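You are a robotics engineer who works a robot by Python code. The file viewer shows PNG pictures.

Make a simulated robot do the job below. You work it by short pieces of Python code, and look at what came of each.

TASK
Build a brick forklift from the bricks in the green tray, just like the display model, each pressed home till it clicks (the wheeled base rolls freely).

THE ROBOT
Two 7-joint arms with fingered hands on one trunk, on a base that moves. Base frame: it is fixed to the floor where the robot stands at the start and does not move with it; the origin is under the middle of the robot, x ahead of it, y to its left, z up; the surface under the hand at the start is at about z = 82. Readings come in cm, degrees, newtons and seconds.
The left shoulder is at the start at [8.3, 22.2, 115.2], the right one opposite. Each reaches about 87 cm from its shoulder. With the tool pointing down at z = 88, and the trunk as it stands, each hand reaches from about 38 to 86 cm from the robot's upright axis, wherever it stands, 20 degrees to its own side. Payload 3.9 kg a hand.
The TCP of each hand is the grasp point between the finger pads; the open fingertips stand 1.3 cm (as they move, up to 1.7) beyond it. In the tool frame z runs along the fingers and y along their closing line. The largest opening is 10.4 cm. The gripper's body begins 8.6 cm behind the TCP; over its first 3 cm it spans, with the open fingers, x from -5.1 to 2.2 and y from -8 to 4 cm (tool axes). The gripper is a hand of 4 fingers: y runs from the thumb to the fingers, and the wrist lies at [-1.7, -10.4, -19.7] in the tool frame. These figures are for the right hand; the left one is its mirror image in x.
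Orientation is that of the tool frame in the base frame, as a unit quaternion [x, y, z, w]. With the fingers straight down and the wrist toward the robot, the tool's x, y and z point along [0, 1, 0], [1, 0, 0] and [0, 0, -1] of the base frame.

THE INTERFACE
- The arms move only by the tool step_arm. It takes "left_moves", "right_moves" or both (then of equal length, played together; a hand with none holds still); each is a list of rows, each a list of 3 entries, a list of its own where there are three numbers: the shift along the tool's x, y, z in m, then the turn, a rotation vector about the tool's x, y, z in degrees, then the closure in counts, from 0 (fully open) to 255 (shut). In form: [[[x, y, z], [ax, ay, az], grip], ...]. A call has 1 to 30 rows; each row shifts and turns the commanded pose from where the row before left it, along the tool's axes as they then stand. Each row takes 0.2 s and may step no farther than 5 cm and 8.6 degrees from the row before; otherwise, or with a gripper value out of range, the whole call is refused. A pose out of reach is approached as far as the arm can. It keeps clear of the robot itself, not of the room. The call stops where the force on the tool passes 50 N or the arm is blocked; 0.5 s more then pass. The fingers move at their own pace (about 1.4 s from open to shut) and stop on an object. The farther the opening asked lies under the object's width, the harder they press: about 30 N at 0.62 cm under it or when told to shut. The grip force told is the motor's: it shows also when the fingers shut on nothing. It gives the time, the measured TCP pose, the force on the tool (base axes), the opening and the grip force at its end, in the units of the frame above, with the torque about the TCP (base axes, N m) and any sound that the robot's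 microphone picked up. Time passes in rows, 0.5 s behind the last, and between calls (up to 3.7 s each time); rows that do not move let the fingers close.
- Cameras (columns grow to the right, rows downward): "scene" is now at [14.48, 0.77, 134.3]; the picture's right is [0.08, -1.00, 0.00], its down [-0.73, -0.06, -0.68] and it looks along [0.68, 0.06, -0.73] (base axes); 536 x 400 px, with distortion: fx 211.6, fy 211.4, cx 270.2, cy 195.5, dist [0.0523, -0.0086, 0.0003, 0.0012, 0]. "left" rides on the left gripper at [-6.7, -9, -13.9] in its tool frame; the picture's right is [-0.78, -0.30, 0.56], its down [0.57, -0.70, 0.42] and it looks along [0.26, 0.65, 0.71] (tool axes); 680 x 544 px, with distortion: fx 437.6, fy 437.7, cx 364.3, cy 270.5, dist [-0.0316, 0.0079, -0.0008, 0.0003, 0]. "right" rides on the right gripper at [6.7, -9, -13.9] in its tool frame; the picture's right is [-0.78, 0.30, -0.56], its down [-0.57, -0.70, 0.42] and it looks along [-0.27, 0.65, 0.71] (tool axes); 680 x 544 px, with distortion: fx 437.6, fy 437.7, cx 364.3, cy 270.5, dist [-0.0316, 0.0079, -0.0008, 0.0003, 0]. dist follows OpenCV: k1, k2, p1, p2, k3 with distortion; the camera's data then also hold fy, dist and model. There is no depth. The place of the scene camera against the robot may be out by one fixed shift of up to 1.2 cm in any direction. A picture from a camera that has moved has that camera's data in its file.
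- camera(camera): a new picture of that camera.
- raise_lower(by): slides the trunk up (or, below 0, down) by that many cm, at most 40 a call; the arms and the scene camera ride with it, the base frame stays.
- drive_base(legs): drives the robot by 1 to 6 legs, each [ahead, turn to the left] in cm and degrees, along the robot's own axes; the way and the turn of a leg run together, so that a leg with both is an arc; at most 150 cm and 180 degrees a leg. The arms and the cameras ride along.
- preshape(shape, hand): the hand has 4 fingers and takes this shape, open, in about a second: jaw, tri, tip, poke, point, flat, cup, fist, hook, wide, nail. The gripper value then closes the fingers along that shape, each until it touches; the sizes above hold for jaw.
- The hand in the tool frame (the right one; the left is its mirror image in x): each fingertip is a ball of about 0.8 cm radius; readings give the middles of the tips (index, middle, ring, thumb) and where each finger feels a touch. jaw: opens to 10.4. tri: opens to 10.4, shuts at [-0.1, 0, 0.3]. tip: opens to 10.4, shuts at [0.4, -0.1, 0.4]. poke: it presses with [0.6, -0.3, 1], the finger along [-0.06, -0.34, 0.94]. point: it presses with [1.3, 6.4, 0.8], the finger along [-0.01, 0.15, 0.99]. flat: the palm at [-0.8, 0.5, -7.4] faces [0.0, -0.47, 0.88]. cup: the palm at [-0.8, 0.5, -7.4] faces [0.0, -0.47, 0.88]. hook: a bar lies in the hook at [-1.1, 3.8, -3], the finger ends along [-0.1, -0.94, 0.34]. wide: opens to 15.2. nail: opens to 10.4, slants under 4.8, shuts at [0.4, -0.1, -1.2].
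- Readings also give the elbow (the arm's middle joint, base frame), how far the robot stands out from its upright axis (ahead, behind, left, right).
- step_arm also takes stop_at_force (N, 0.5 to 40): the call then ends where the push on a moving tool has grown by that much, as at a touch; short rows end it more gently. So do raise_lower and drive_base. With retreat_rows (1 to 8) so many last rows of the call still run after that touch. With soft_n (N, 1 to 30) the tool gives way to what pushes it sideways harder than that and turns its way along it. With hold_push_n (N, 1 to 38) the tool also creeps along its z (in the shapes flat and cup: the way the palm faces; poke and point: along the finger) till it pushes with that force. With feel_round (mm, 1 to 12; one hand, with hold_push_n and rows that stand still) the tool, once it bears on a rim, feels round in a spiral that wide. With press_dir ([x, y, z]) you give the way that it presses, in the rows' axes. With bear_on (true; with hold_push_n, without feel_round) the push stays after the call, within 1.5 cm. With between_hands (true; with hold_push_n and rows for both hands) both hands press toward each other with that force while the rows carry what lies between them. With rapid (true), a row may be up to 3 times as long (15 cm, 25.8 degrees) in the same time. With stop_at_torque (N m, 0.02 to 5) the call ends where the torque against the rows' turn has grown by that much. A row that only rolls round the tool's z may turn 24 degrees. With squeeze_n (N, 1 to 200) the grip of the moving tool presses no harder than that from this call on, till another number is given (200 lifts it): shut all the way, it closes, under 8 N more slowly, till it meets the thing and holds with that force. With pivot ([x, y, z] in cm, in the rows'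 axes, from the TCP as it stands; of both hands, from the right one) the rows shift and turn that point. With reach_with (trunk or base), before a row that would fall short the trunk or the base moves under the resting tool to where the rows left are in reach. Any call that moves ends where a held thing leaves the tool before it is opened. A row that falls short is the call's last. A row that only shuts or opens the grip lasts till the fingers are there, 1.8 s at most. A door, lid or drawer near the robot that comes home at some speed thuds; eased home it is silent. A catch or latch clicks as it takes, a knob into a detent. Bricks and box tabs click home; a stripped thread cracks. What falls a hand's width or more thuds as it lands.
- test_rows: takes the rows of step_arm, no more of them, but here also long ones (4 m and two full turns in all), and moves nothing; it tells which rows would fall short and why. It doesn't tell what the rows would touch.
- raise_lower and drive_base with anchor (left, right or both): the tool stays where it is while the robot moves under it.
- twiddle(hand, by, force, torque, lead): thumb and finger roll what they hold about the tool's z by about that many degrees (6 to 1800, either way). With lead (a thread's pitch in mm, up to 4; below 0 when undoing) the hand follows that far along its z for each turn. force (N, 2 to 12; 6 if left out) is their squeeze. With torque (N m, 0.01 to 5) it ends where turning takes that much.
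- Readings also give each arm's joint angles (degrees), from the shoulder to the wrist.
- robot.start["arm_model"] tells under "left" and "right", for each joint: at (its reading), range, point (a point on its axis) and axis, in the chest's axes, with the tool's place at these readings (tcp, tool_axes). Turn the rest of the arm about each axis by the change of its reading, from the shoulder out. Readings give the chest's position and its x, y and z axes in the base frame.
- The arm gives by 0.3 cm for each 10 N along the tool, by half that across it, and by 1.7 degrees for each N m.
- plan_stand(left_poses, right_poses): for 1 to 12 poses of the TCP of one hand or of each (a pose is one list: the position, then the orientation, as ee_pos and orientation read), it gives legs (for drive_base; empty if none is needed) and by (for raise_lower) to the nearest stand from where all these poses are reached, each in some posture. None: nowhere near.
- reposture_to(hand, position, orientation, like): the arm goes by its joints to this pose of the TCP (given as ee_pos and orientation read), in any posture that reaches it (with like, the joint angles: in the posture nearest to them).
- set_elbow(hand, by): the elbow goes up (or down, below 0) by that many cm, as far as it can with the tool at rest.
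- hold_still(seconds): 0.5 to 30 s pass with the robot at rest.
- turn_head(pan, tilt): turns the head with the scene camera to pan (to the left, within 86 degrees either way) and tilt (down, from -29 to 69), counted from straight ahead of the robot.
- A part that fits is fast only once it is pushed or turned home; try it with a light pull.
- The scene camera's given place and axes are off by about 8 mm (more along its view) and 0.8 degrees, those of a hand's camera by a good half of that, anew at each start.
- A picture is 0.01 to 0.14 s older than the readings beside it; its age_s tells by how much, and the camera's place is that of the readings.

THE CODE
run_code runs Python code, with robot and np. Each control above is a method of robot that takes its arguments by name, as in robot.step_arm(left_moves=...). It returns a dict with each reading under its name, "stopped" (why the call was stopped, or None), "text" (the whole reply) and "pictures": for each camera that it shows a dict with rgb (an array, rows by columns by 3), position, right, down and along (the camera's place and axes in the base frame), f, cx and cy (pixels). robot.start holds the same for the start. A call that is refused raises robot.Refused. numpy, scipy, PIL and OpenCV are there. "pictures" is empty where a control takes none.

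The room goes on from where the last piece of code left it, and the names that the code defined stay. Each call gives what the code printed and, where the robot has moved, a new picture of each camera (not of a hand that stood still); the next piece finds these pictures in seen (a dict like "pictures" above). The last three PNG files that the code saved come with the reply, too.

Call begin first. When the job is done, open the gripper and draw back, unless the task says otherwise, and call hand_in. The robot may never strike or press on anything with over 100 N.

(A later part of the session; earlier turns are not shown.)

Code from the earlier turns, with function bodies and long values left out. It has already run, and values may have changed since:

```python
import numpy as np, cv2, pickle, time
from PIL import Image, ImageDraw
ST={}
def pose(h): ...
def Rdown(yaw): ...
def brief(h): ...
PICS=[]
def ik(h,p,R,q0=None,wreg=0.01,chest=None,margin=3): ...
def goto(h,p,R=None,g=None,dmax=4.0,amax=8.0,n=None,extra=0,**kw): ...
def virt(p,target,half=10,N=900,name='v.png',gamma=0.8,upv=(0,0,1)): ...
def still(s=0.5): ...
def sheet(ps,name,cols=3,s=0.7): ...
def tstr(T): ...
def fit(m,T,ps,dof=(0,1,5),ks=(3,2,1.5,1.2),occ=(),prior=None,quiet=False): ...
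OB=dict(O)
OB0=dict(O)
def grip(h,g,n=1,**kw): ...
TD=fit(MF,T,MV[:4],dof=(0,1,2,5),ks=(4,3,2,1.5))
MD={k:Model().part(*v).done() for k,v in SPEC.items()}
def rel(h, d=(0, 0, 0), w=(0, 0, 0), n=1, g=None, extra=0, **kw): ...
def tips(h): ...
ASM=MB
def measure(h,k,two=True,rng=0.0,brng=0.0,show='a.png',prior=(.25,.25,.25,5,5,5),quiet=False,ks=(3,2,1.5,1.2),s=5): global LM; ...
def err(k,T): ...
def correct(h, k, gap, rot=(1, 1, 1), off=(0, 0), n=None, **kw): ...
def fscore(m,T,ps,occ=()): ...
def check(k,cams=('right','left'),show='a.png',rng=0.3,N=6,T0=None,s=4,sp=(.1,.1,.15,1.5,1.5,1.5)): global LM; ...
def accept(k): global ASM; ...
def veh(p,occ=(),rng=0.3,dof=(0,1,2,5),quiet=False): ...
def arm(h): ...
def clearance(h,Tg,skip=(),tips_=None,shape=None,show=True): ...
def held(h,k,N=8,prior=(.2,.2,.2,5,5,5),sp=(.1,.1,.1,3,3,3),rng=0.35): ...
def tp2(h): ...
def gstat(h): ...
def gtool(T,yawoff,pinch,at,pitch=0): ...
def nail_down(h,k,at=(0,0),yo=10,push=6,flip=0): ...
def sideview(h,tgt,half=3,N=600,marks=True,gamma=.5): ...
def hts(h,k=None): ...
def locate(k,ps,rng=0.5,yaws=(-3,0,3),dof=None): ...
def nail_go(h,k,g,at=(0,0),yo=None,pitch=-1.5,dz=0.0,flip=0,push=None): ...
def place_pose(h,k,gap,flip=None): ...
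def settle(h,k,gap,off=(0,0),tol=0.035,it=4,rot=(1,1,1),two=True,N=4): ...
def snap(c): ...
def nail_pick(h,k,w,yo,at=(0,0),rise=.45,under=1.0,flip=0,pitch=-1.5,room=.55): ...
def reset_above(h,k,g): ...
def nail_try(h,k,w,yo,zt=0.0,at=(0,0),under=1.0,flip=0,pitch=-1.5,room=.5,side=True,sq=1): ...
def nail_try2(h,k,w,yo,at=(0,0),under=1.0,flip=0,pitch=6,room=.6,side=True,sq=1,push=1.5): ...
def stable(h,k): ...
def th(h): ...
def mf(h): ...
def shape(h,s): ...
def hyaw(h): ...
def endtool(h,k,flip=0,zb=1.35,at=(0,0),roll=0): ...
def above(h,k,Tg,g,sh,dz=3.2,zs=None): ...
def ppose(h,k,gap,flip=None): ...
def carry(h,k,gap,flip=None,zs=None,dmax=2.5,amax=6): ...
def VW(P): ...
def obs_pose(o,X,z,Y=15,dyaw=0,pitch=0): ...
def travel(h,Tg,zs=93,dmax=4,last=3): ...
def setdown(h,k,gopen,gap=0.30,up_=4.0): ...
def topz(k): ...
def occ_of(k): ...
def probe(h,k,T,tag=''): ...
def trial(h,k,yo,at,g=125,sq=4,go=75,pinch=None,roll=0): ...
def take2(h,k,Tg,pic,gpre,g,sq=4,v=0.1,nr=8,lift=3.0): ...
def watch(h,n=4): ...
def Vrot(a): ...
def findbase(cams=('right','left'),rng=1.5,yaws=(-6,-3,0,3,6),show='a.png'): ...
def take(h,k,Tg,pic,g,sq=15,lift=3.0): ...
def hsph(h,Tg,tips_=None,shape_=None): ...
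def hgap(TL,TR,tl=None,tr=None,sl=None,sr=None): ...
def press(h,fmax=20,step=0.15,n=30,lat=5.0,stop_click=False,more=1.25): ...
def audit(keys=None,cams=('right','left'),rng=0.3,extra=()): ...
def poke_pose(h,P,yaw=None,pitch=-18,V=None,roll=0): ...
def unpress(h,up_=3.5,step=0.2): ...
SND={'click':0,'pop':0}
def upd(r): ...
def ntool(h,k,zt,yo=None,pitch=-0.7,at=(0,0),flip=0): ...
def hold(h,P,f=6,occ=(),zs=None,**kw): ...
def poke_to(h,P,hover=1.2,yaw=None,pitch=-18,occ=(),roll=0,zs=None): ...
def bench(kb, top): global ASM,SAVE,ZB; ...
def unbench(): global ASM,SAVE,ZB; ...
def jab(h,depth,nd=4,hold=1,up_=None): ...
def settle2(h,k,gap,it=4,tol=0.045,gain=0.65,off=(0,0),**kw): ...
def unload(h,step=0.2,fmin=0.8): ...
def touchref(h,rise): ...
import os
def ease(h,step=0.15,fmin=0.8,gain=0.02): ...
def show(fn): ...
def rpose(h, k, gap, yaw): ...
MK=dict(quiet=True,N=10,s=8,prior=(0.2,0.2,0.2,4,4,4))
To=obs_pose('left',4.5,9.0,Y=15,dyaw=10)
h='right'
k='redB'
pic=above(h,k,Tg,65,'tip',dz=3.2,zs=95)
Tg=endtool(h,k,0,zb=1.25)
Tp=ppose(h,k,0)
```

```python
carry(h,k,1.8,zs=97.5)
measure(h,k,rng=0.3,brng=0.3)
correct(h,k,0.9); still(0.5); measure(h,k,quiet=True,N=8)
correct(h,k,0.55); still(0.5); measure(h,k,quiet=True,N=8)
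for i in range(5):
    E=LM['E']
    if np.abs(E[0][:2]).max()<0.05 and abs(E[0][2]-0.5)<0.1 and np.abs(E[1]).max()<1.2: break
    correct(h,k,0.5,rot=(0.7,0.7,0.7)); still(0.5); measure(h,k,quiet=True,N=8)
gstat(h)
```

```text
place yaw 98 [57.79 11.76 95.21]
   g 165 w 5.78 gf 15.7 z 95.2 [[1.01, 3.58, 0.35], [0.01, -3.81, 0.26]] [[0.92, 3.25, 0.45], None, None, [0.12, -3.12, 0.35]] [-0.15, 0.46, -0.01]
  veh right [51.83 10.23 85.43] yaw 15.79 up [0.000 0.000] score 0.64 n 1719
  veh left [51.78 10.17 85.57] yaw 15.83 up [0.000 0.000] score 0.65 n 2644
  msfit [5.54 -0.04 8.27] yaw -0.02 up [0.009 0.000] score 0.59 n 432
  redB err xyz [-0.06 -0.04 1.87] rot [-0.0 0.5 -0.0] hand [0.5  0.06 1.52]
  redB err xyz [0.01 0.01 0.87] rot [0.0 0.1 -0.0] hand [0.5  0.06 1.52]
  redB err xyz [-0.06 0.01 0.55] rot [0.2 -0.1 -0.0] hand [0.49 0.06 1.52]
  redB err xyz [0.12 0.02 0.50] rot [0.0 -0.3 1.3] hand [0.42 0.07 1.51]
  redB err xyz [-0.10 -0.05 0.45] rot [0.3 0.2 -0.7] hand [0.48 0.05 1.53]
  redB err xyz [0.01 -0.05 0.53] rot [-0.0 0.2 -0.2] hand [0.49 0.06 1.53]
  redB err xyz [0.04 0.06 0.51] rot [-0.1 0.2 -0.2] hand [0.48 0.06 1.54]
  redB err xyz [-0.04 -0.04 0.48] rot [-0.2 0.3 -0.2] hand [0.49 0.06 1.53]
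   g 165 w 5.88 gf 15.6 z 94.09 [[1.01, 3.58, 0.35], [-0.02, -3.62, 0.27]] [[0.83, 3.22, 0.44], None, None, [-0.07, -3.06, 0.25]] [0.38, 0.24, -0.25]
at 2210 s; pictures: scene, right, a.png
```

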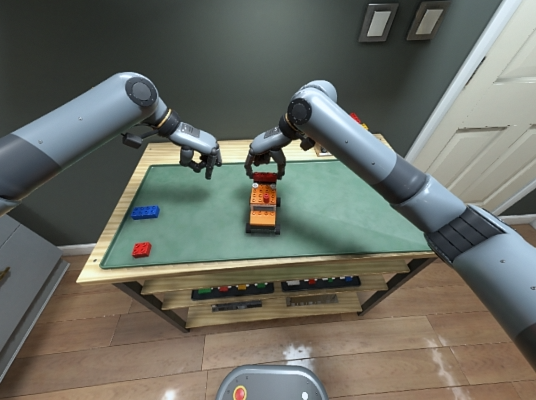

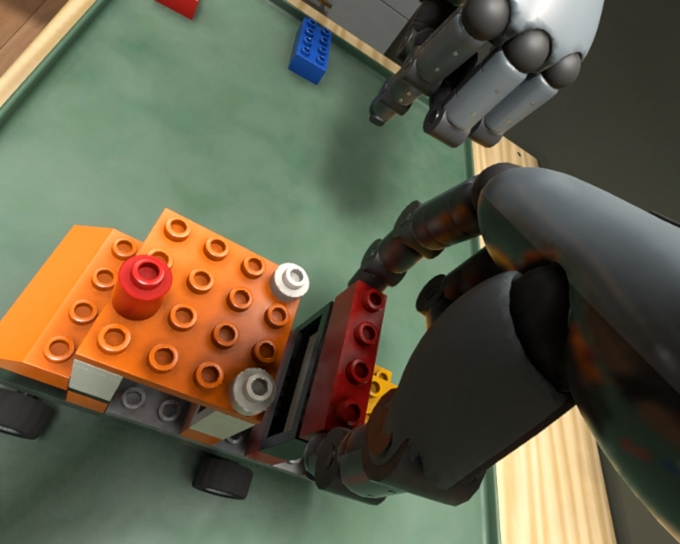

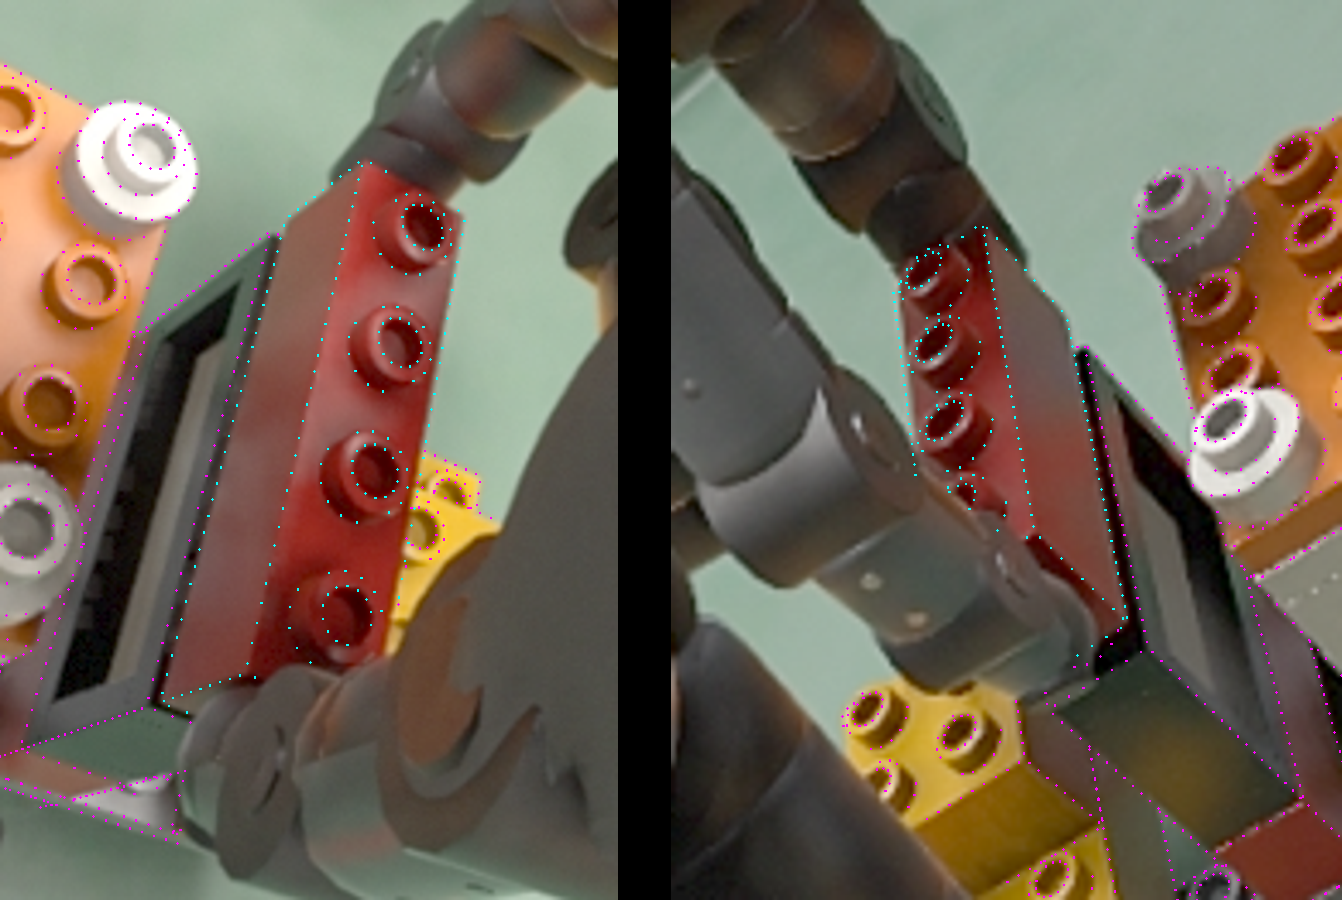

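```python
press(h,fmax=2.2,step=0.07,n=10)
measure(h,k,quiet=True,N=10,show=None)
E=LM['E']
assert np.abs(E[0][:2]).max()<0.1 and E[0][2]<0.45
TL=poke_pose('left',(-3.0,13,10.5),yaw=-80,pitch=-25,roll=-15)
goto('left',TL[0],TL[1],dmax=2.5,amax=6); still(0.5)
for Y in (10,7,4,2.2):
    TL=poke_pose('left',(-2.3,Y,10),yaw=-80,pitch=-25,roll=-15); print(Y,round(hgap(TL,pose('right')),1),end='; ')
TL=poke_pose('left',(-2.3,2.2,7.43),yaw=-80,pitch=-25,roll=-15); print(hgap(TL,pose('right'))); clearance('left',TL,skip=('roof',k))
tips('left'); brief('right')
```

```text
press 94.10:-0.1 93.86:0.5 93.79:1.3 93.78:1.9 93.80:3.2
  redB err xyz [0.01 0.00 0.33] rot [-0.2 0.1 -0.2] hand [0.49 0.07 1.5 ]
10 5.1; 7 3.4; 4 2.9; 2.2 3.1; 3.517343220599776
   clear [(0.79, '*winA'), (0.86, '*redround'), (3.08, '*whiteL')]
   tips [[-0.72, -0.04, 0.27], [1.13, -0.44, -4.52], [3.04, -0.69, -5.39], [-0.68, -0.39, -4.04]]
right t 2216.1 p [57.61 11.84 93.85] yaw 97.1 z [-0.003, -0.01, -1.0] F [1.5, 0.2, 4.0] M [-0.02, 0.06, -0.07] w 5.86 gf 15.9 stop None
at 2216 s; pictures: scene, left
```

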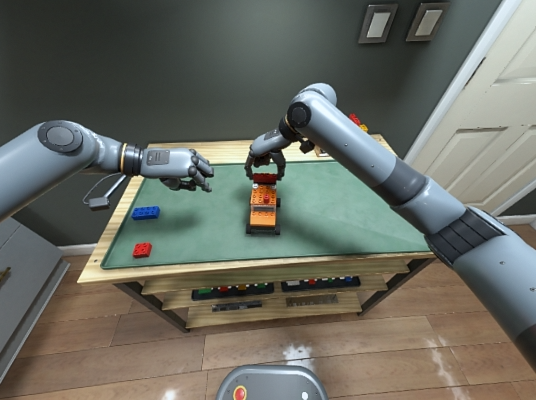

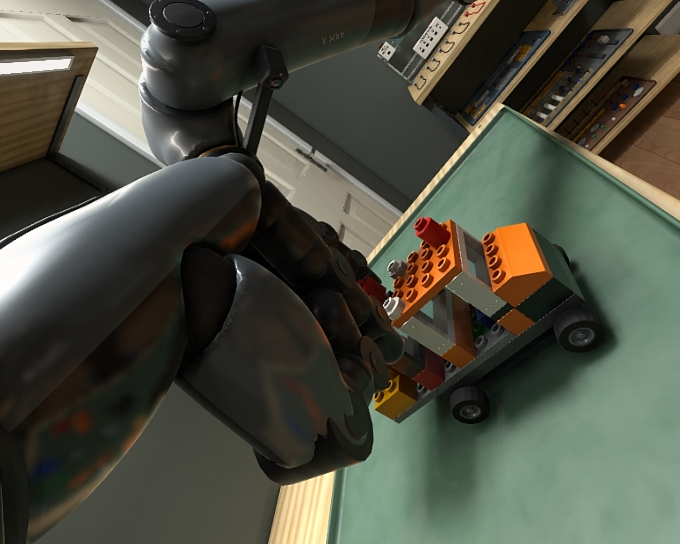

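```python
TL=poke_pose('left',(-2.3,2.2,10.0),yaw=-80,pitch=-25,roll=-15)
goto('left',TL[0],TL[1],dmax=1.5,amax=6)
poke_to('left',(-2.3,2.2,7.43),hover=1.0,yaw=-80,pitch=-25,roll=-15,zs=pose('left')[0][2])
press('left',fmax=2.8,step=0.07,n=10,lat=2.0)
still(0.5); print(ST['left_mean force'],ST['right_mean force'])
press(h,fmax=7.5,step=0.1,n=8,lat=2.5,stop_click=True)
measure(h,k,two=False,quiet=True,N=10); print(ST['left_mean force'],ST['right_mean force'],SND)
```

```text
tip at [-2.33  2.2   7.58] F [-0.39, -0.28, -0.14]
   press 94.26:-0.2 94.27:0.1 94.21:0.8 94.05:2.0 94.01:2.7 94.14:4.6
[0.14, 0.47, 3.92] [-0.36, 0.1, 2.5]
   press 93.76:4.0 93.74:5.1 93.72:6.5 93.74:7.0 93.71:8.7
  redB err xyz [0.00 -0.01 0.31] rot [-0.3 -0.1 -0.2] hand [0.47 0.05 1.39]
[-1.8, 3.77, 4.09] [1.05, -0.11, 8.68] {'click': 21, 'pop': 2}
at 2232 s; pictures: scene, left, a.png
```

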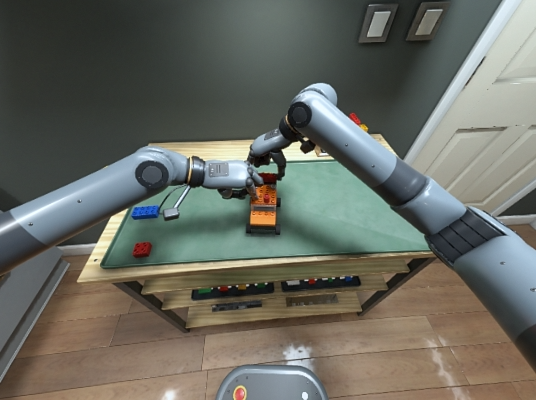

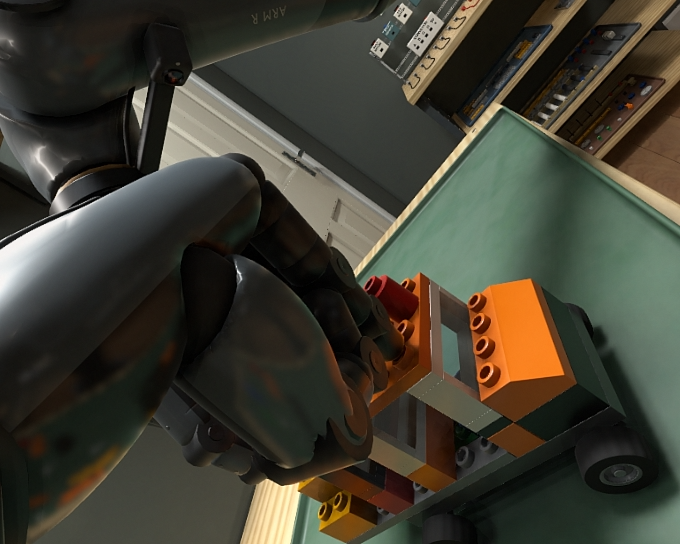

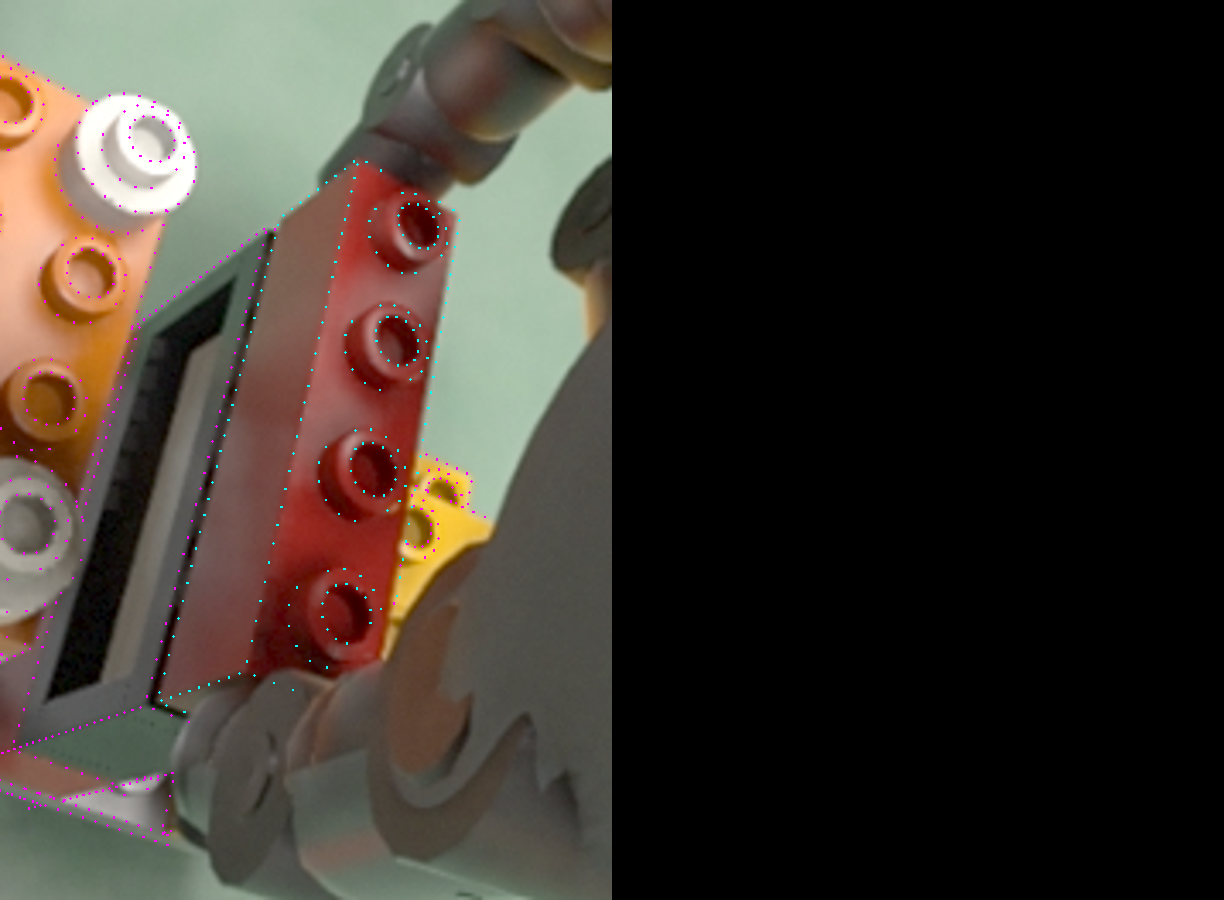

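```python
def relieve(hh,lim=1.3,n=4):
    for i in range(n):
        F=np.array(ST[hh+'_mean force'])
        if np.hypot(*F[:2])<lim: break
        d=np.clip(F[:2]*0.015,-0.06,0.06); rel(hh,(d[0],d[1],0),extra=2)
        print('   relieve',hh,ST[hh+'_mean force'])
still(0.5); print(ST['left_mean force'],ST['right_mean force'])
relieve('left')
still(0.5); print(ST['left_mean force'],ST['right_mean force'])
if ST['left_mean force'][2]>1.5:
    press(h,fmax=15,step=0.1,n=16,lat=2.8,stop_click=True)
    gstat(h); print(ST['left_mean force'],ST['right_mean force'],SND)
    measure(h,k,two=False,quiet=True,N=10)
```

```text
[-1.74, 3.21, 3.97] [0.66, 0.11, 8.32]
   relieve left [-1.62, 2.95, 4.1]
   relieve left [-0.65, 2.43, 3.14]
   relieve left [-1.48, 2.26, 3.54]
   relieve left [-0.98, 1.85, 3.66]
[-0.33, 1.79, 3.69] [0.34, 0.34, 8.61]
   >> ['heard: click']
   press 93.58:10.2 93.56:10.2 93.35:9.1 93.32:9.5 CLICK
   g 165 w 5.76 gf 16.6 z 93.32 [[1.01, 3.58, 0.35], [0.0, -3.67, 0.29]] [[0.89, 3.21, 0.44], None, None, [0.14, -3.08, 0.32]] [0.54, -0.18, 9.49]
[0.07, -0.49, 2.67] [0.54, -0.18, 9.49] {'click': 22, 'pop': 2}
  redB err xyz [0.04 0.03 -0.00] rot [-0.2 -0.6 -0.2] hand [0.47 0.08 1.39]
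at 2239 s; pictures: scene, right, a.png
```

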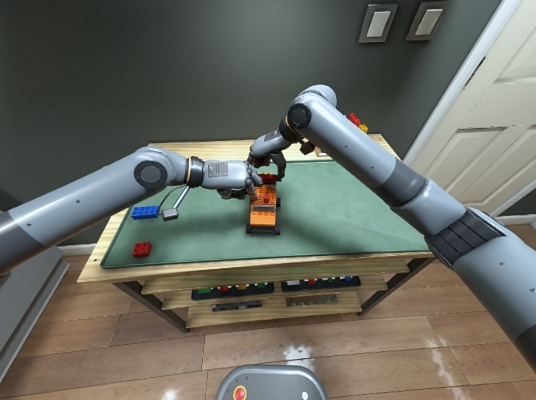

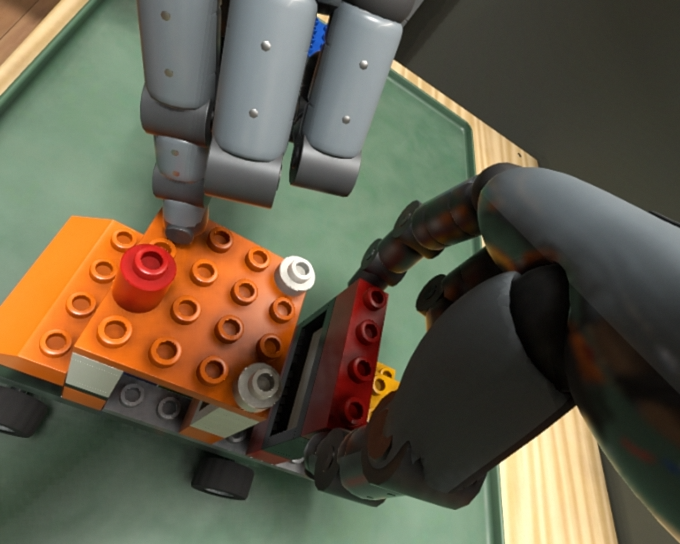

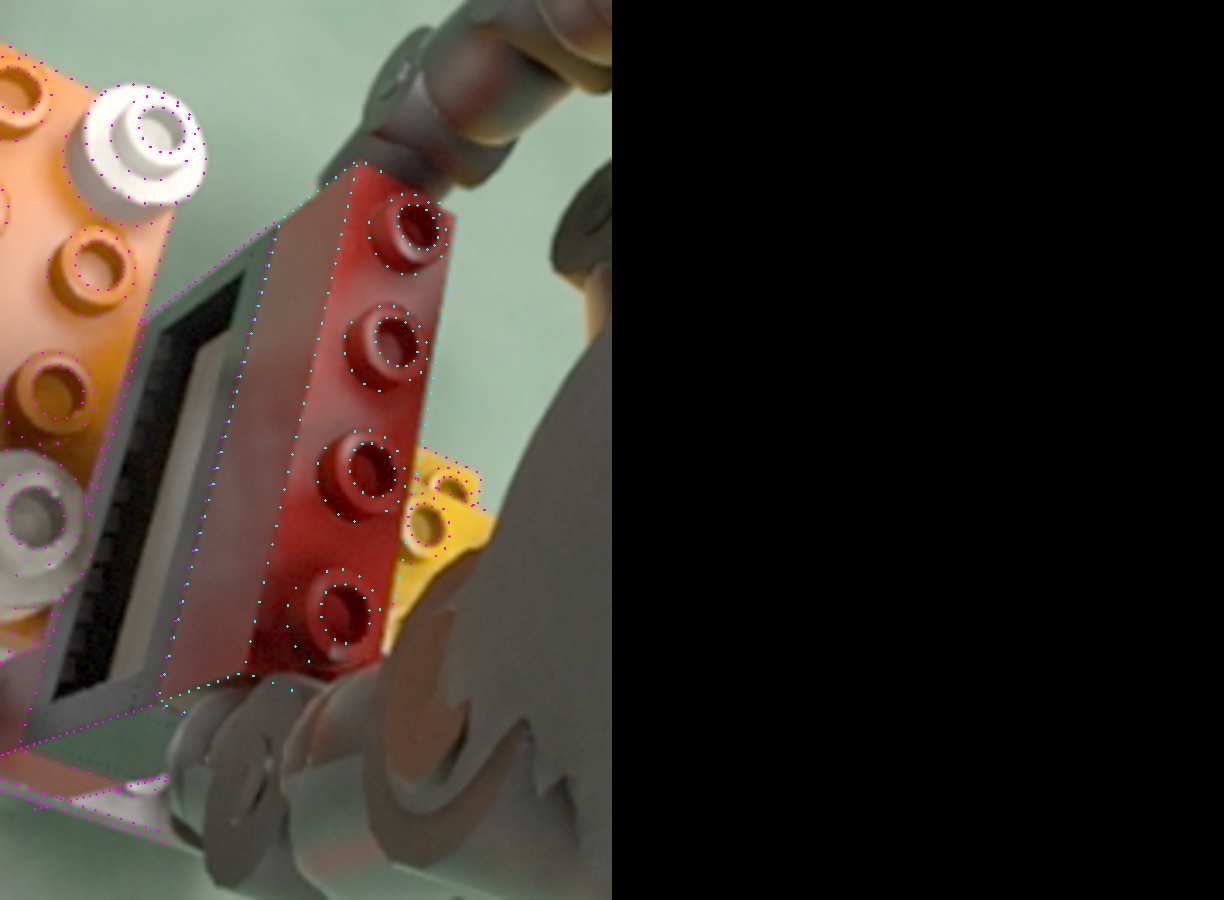

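```python
press(h,fmax=13,step=0.1,n=5,lat=2.8)
print(ST['left_mean force'])
ease(h,fmin=2.0)
grip(h,125,n=3); grip(h,65,n=4); gstat(h)
still(0.5); ease('left',step=0.1)
rel('left',(0,0,2.5),n=4)
TL=poke_pose('left',(-3.0,13,10.5),yaw=-80,pitch=-25,roll=-15)
goto('left',TL[0],TL[1],dmax=2,amax=6)
rel(h,(0,0,5),n=5)
To=obs_pose('right',4.0,7.5,Y=15,dyaw=-10)
travel('right',To,zs=98.5)
To=obs_pose('left',4.0,7.5,Y=15,dyaw=10)
goto('left',To[0],To[1],dmax=2.5,amax=6); still(0.5)
accept('redB')
audit()
print(SND)
```

```text
press 93.28:11.8 93.26:13.4
[-0.2, 0.71, 3.13]
   ease 10.9(-0.2,-0.4) 8.8(-0.2,-0.7) 6.8(-0.4,0.2) 3.7(0.3,0.9) 2.6(0.2,0.0) 0.6(0.6,-0.3)
   g 65 w 7.57 gf 0.0 z 93.35 [[1.11, 4.46, 0.41], [-0.04, -4.85, 0.22]] None [0.3, 0.15, 0.08]
   ease 2.2(0.2,0.2) 1.0(0.3,0.2) 0.3(-0.2,0.1)
done: ['blue12', 'forkC', 'orangeR', 'black24', 'slope', 'green', 'forkL', 'orangeL', 'redA', 'yellow24', 'yellow22', 'black14', 'winA', 'winB', 'roof', 'redround', 'winK', 'whiteR', 'whiteL', 'redB']
  veh right [51.77 10.15 85.54] yaw 15.76 up [0.000 0.000] score 0.57 n 2238
  veh left [51.71 10.15 85.53] yaw 15.89 up [0.000 0.000] score 0.66 n 2456
  blue12    [-0.08 -0.    0.03] [-0.5  1.8 -0. ] score 0.46 n 162
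  forkC     [-0.02  0.03 -0.04] [1.  0.6 0.5] score 0.68 n 245
  orangeR   [-0.03  0.18  0.06] [1.9 0.7 0.3] score 0.83 n 61
  black24   [ 0.   -0.14 -0.02] [-1.4  0.3  0.2] score 0.82 n 96
  slope     [ 0.02 -0.   -0.02] [ 0.1 -0.5  0. ] score 0.70 n 539
  green     [-0.02  0.01  0.03] [-0.1 -0.3  0.3] score 0.48 n 176
  forkL     [-0.01  0.01  0.02] [-1.3 -0.1 -0. ] score 0.68 n 285
  orangeL   [-0.    0.08  0.03] [ 0.1 -0.1  0.2] score 0.73 n 179
  redA      [-0.02 -0.01  0.1 ] [-0.4  0.4 -0.2] score 0.72 n 132
  yellow24  [ 0.06  0.19 -0.  ] [ 2.7 -1.4  1.2] score 0.60 n 100
  yellow22  [-0.02  0.04  0.04] [0.2 0.4 0.3] score 0.62 n 119
  black14   [ 0.01 -0.06  0.04] [-1.6  1.9 -0.1] score 0.63 n 54
  winA      [ 0.   -0.1   0.04] [-0.8  0.  -0.1] score 0.68 n 214
  winB      [-0.01  0.09  0.05] [0.6 0.  0.3] score 0.74 n 147
  roof      [-0.01  0.    0.01] [ 0.1 -0.  -0.1] score 0.62 n 959
  redround  [-0.01 -0.09  0.  ] [-3.  -0.4  0. ] score 0.60 n 111
  winK      [ 0.01 -0.07  0.06] [-0.9 -0.5 -0.4] score 0.61 n 201
  whiteR    [0.01 0.01 0.01] [-0.5 -1.8  0. ] score 0.58 n 114
  whiteL    [-0.    0.    0.03] [-2.5 -0.8  0. ] score 0.57 n 115
  redB      [ 0.01  0.01 -0.  ] [-0.2 -0.5 -0.3] score 0.67 n 468
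{'click': 22, 'pop': 2}
at 2260 s; pictures: scene, right, left
```

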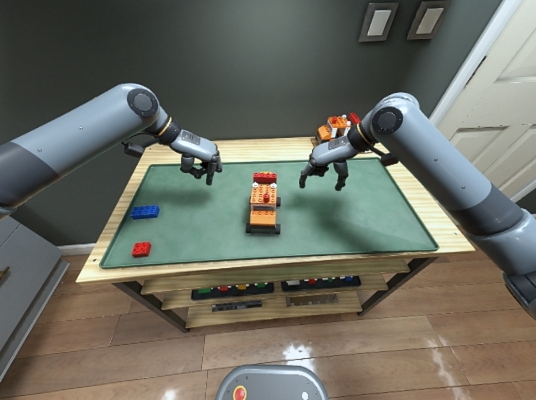

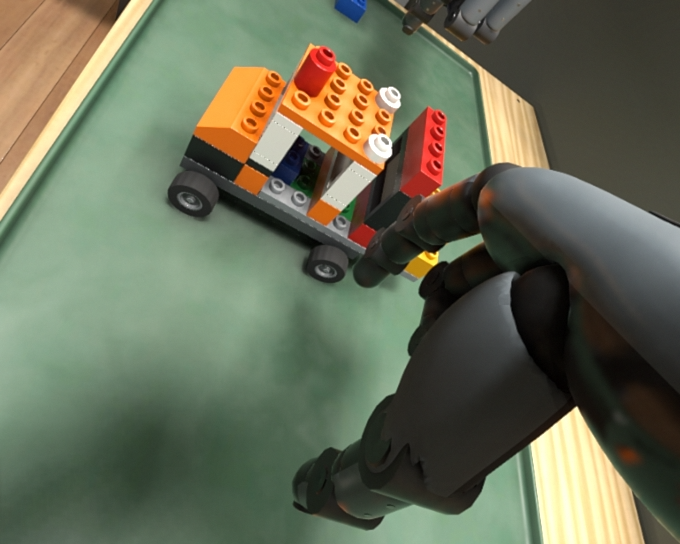

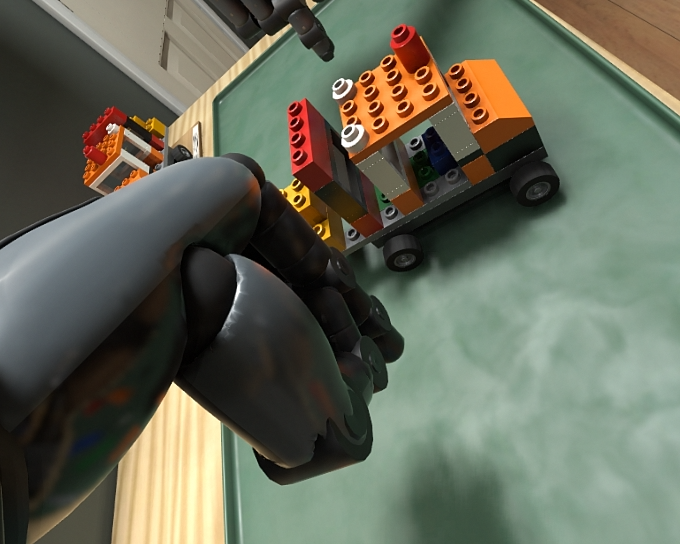

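```python
shape('right','jaw'); shape('right','poke')
views=[]
for hh in ('right','left'):
    To=obs_pose(hh,10.0,2.0,Y=12,dyaw=(-8 if hh=='right' else 8),pitch=-27)
    print(hh,'ik %.2f'%ik(hh,To[0],To[1])[1]); clearance(hh,To)
    goto(hh,To[0],To[1],dmax=2.0,amax=5)
still(0.5)
for hh,nm in (('right','a.png'),('left','b.png')):
    p=snap(hh); views.append(p)
    virt(p,VW((2.2,0,3.2)),half=10.5,N=1300,name=nm,gamma=0.75)
```

```text
right ik 0.02
   clear [(7.1, '*yellow24'), (7.55, 'base'), (7.83, '*winK')]
left ik 0.03
   clear [(7.06, 'base'), (7.11, '*yellow24'), (7.52, '*forkL')]
at 2267 s; pictures: scene, right, left, a.png, b.png
```

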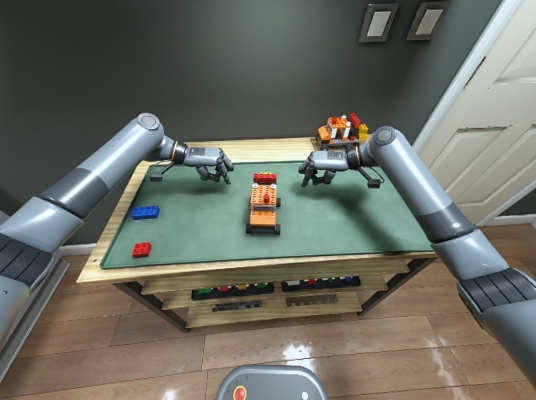

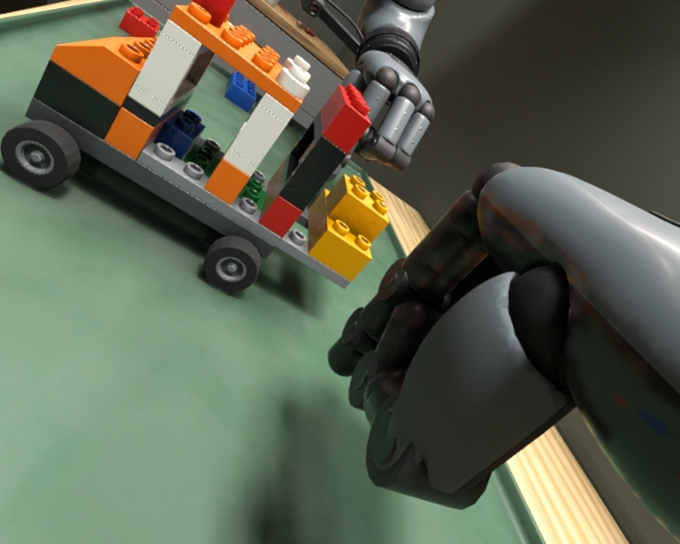

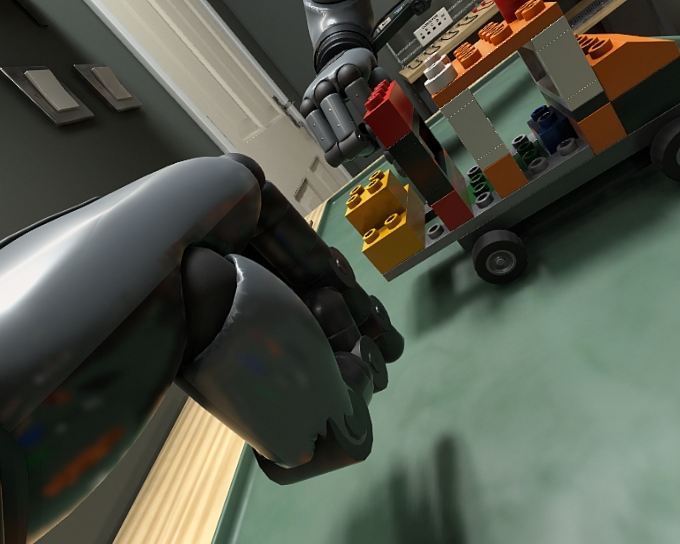

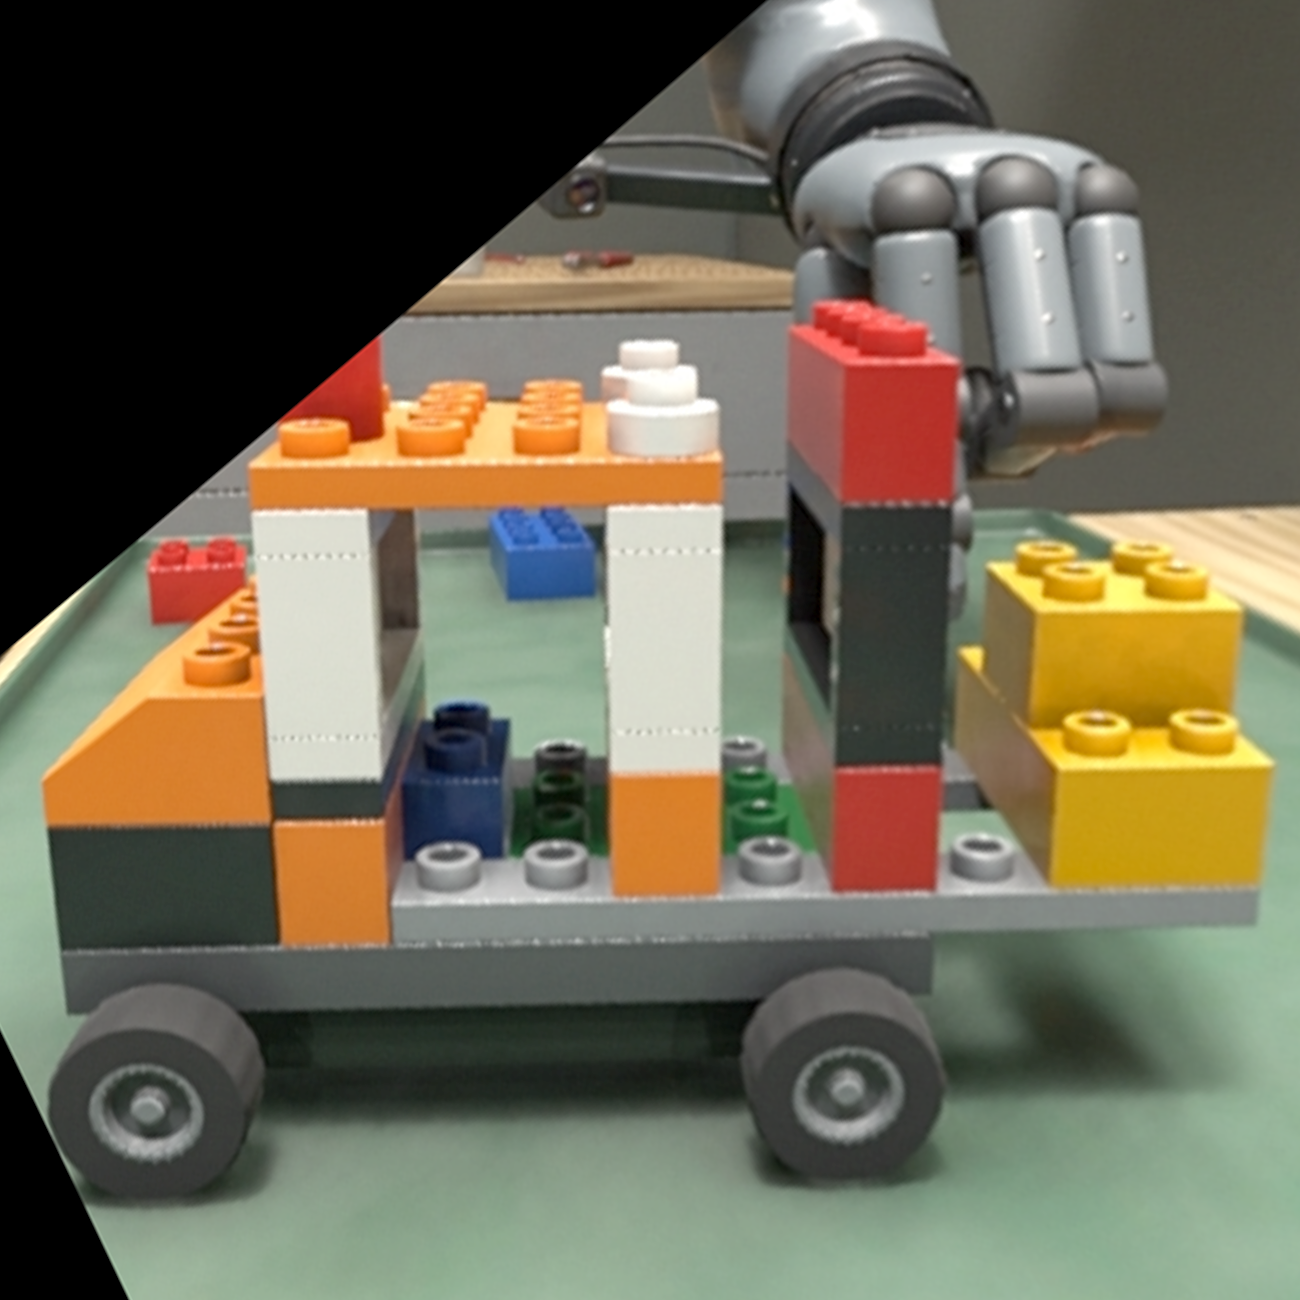

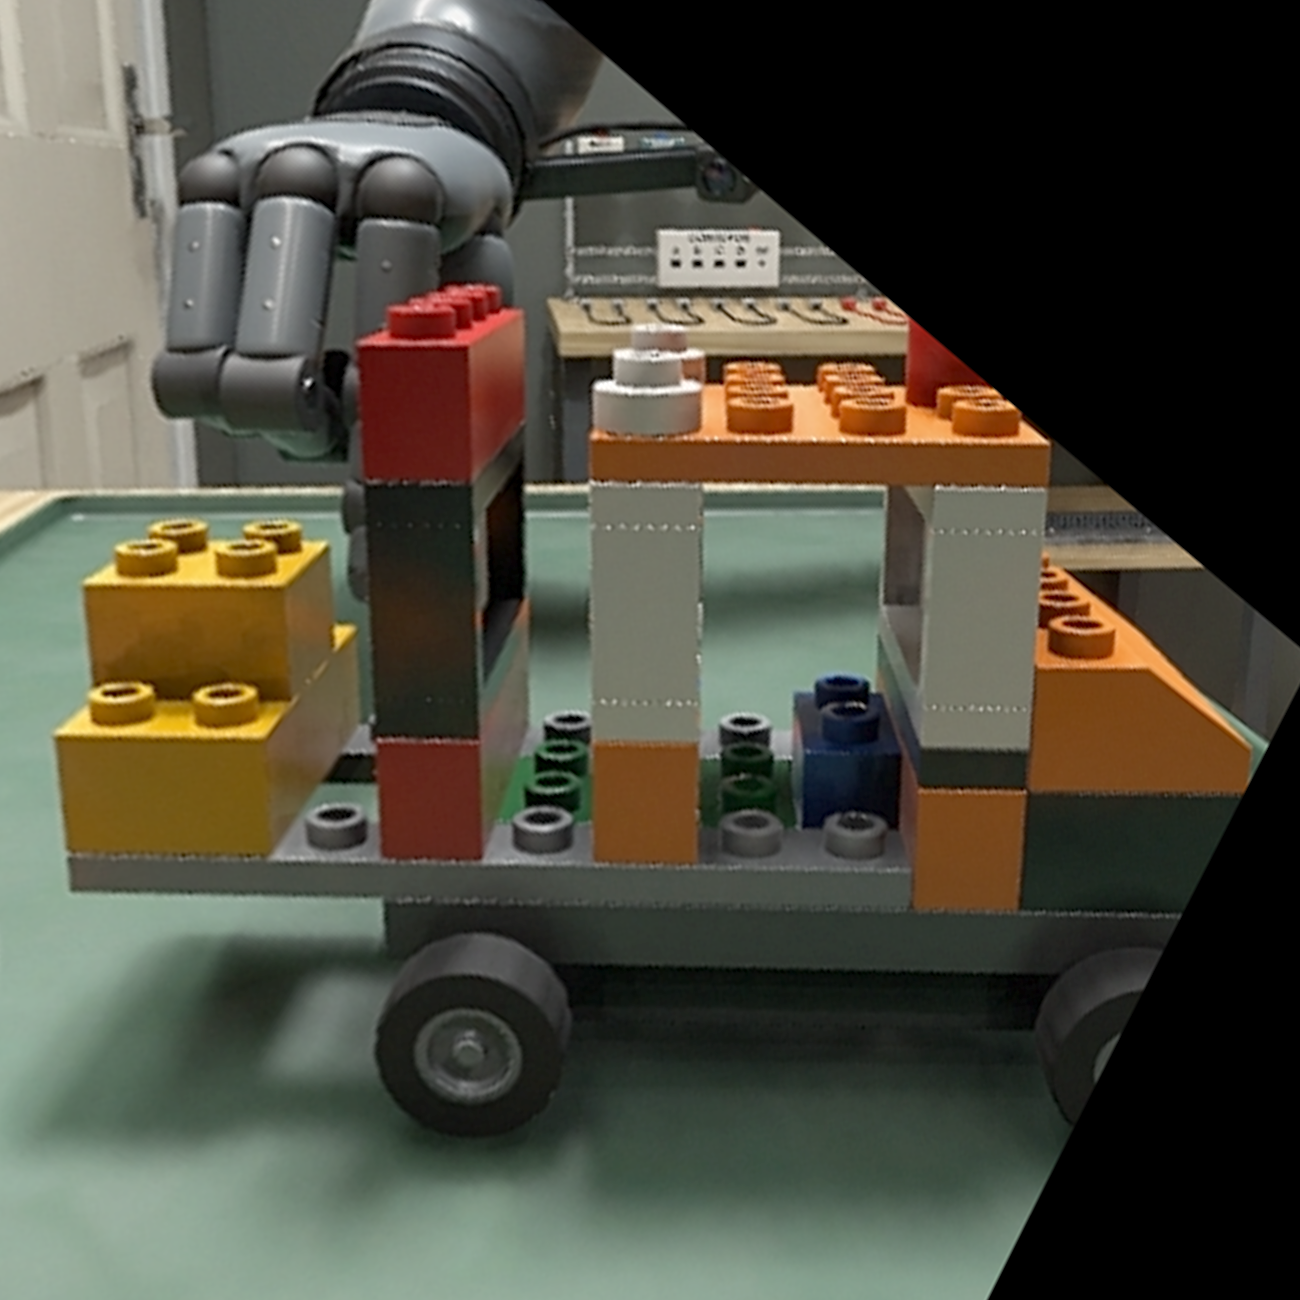

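```python
c=TD[0]+TD[1]@np.array([2.2,0,3.2])
virt(PICS[4],c,half=10.5,N=900,name='o.png',gamma=0.75); A=np.asarray(Image.open('o.png'))
virt(views[0],VW((2.2,0,3.2)),half=10.5,N=900,name='o.png',gamma=0.75); B=np.asarray(Image.open('o.png'))
os.remove('o.png'); sheet([A,B],'a.png',cols=2,s=1)
p=snap('right')
for kk in ('blue24','red22'):
    T=fit(MD[kk],OB[kk],[p],dof=(0,1,5),occ=[(ASM,OB['base'])],quiet=True)
    T=T[0] if isinstance(T[0],tuple) else T
    print(kk,tstr(T),'start',tstr(OB0[kk]) if kk in OB0 else None)
print('base',tstr(OB['base']),'start',tstr(OB0['base']) if 'base' in OB0 else None)
```

```text
blue24 [41.82 43.38 82.28] yaw 24.44 up [0.000 0.000] start [41.92 43.10 82.28] yaw 24.64 up [0.000 0.000]
red22 [31.68 36.19 82.28] yaw 27.31 up [0.000 0.000] start [31.87 35.89 82.28] yaw 26.57 up [0.000 0.000]
base [51.71 10.15 85.50] yaw 15.89 up [0.000 0.000] start [50.15 10.93 85.50] yaw 10.98 up [0.000 0.000]
at 2267 s; pictures: a.png
```

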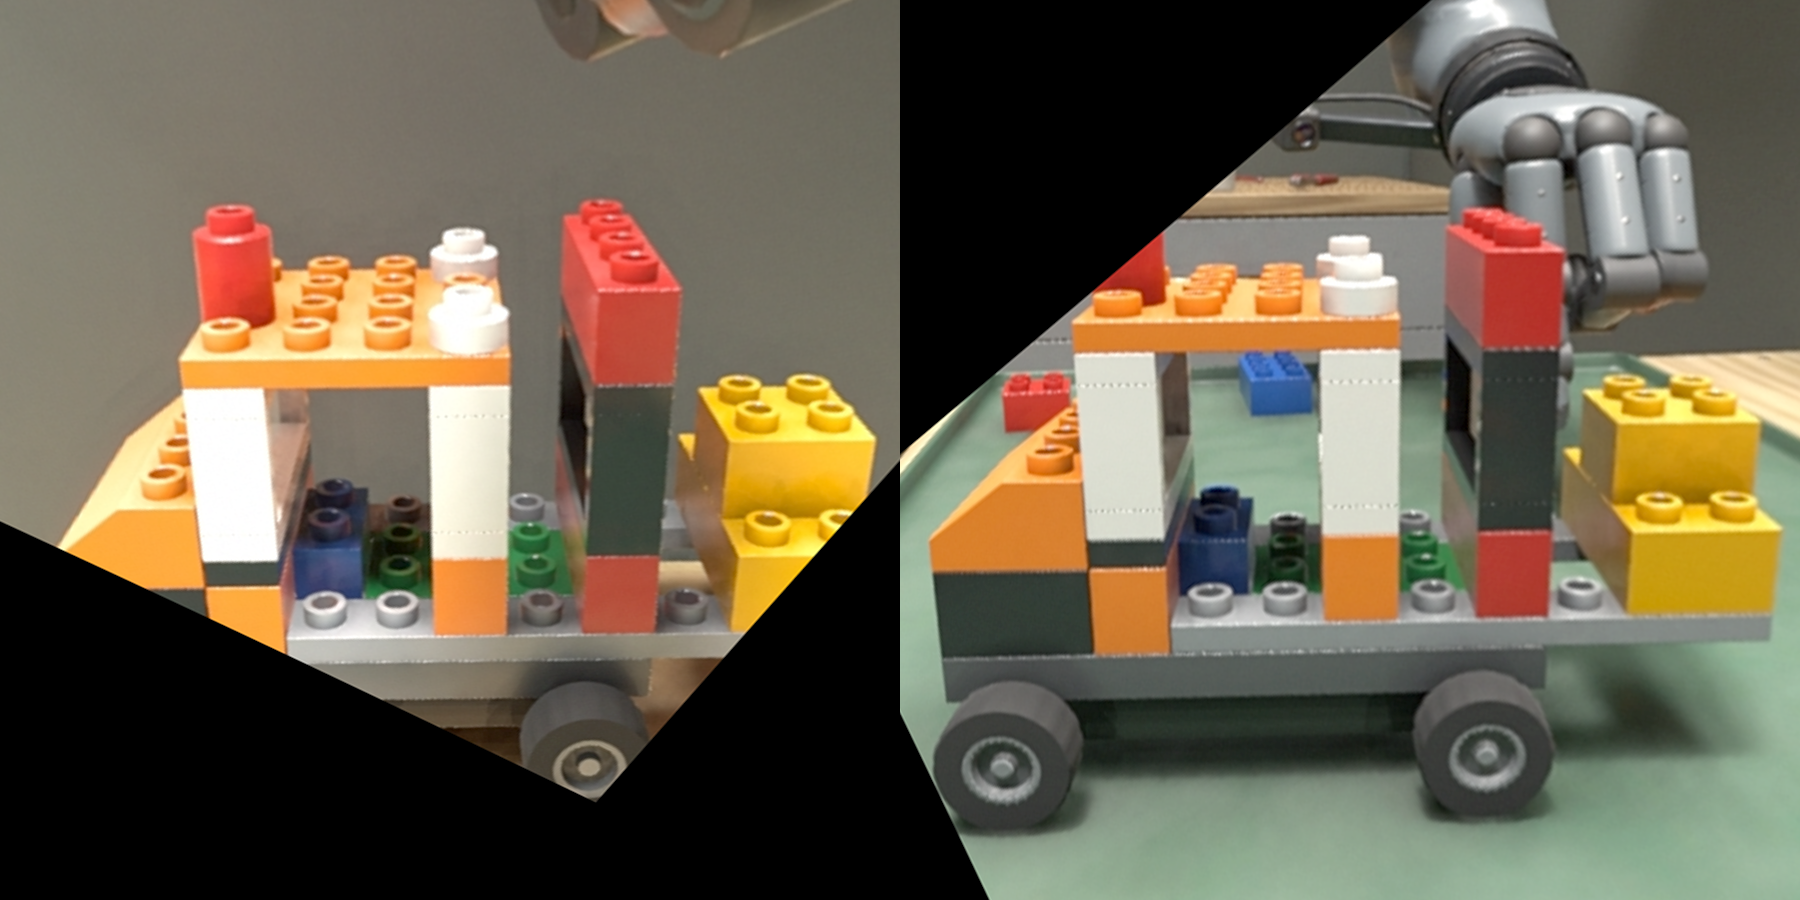

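```python
for hh,pos,yw in (('right',(48,-24,103),30),('left',(42,34,103),-20)):
    p0=pose(hh)[0]
    rel(hh,(0,0,10),n=4)
    goto(hh,np.array(pos,float),Rdown(yw),dmax=3,amax=6)
    shape(hh,'jaw'); grip(hh,0,n=2,squeeze_n=200)
still(3.0)
brief('left'); brief('right'); print(SND)
p=snap('scene')
virt(p,VW((2.2,0,3.2)),half=32,N=1100,name='a.png',gamma=0.85)
```

```text
>> ['right hand out of reach, approached as far as the arm can: row 10 (row 10: joint 4 at its end (1 is at the shoulder); short by 0.7 cm and 2.0 degrees)']
left t 2281.7 p [ 42.01  33.96 103.12] yaw -20.4 z [-0.002, 0.003, -1.0] F [-0.6, -0.3, -0.1] M [-0.02, 0.03, 0.02] w 9.5 gf 0.0 stop None
right t 2281.7 p [ 52.22 -17.5  101.61] yaw 47.0 z [0.03, 0.121, -0.992] F [-0.4, -0.3, 0.0] M [0.01, -0.01, 0.01] w 9.46 gf 0.0 stop None
{'click': 22, 'pop': 2}
at 2282 s; pictures: scene, right, left, a.png
```

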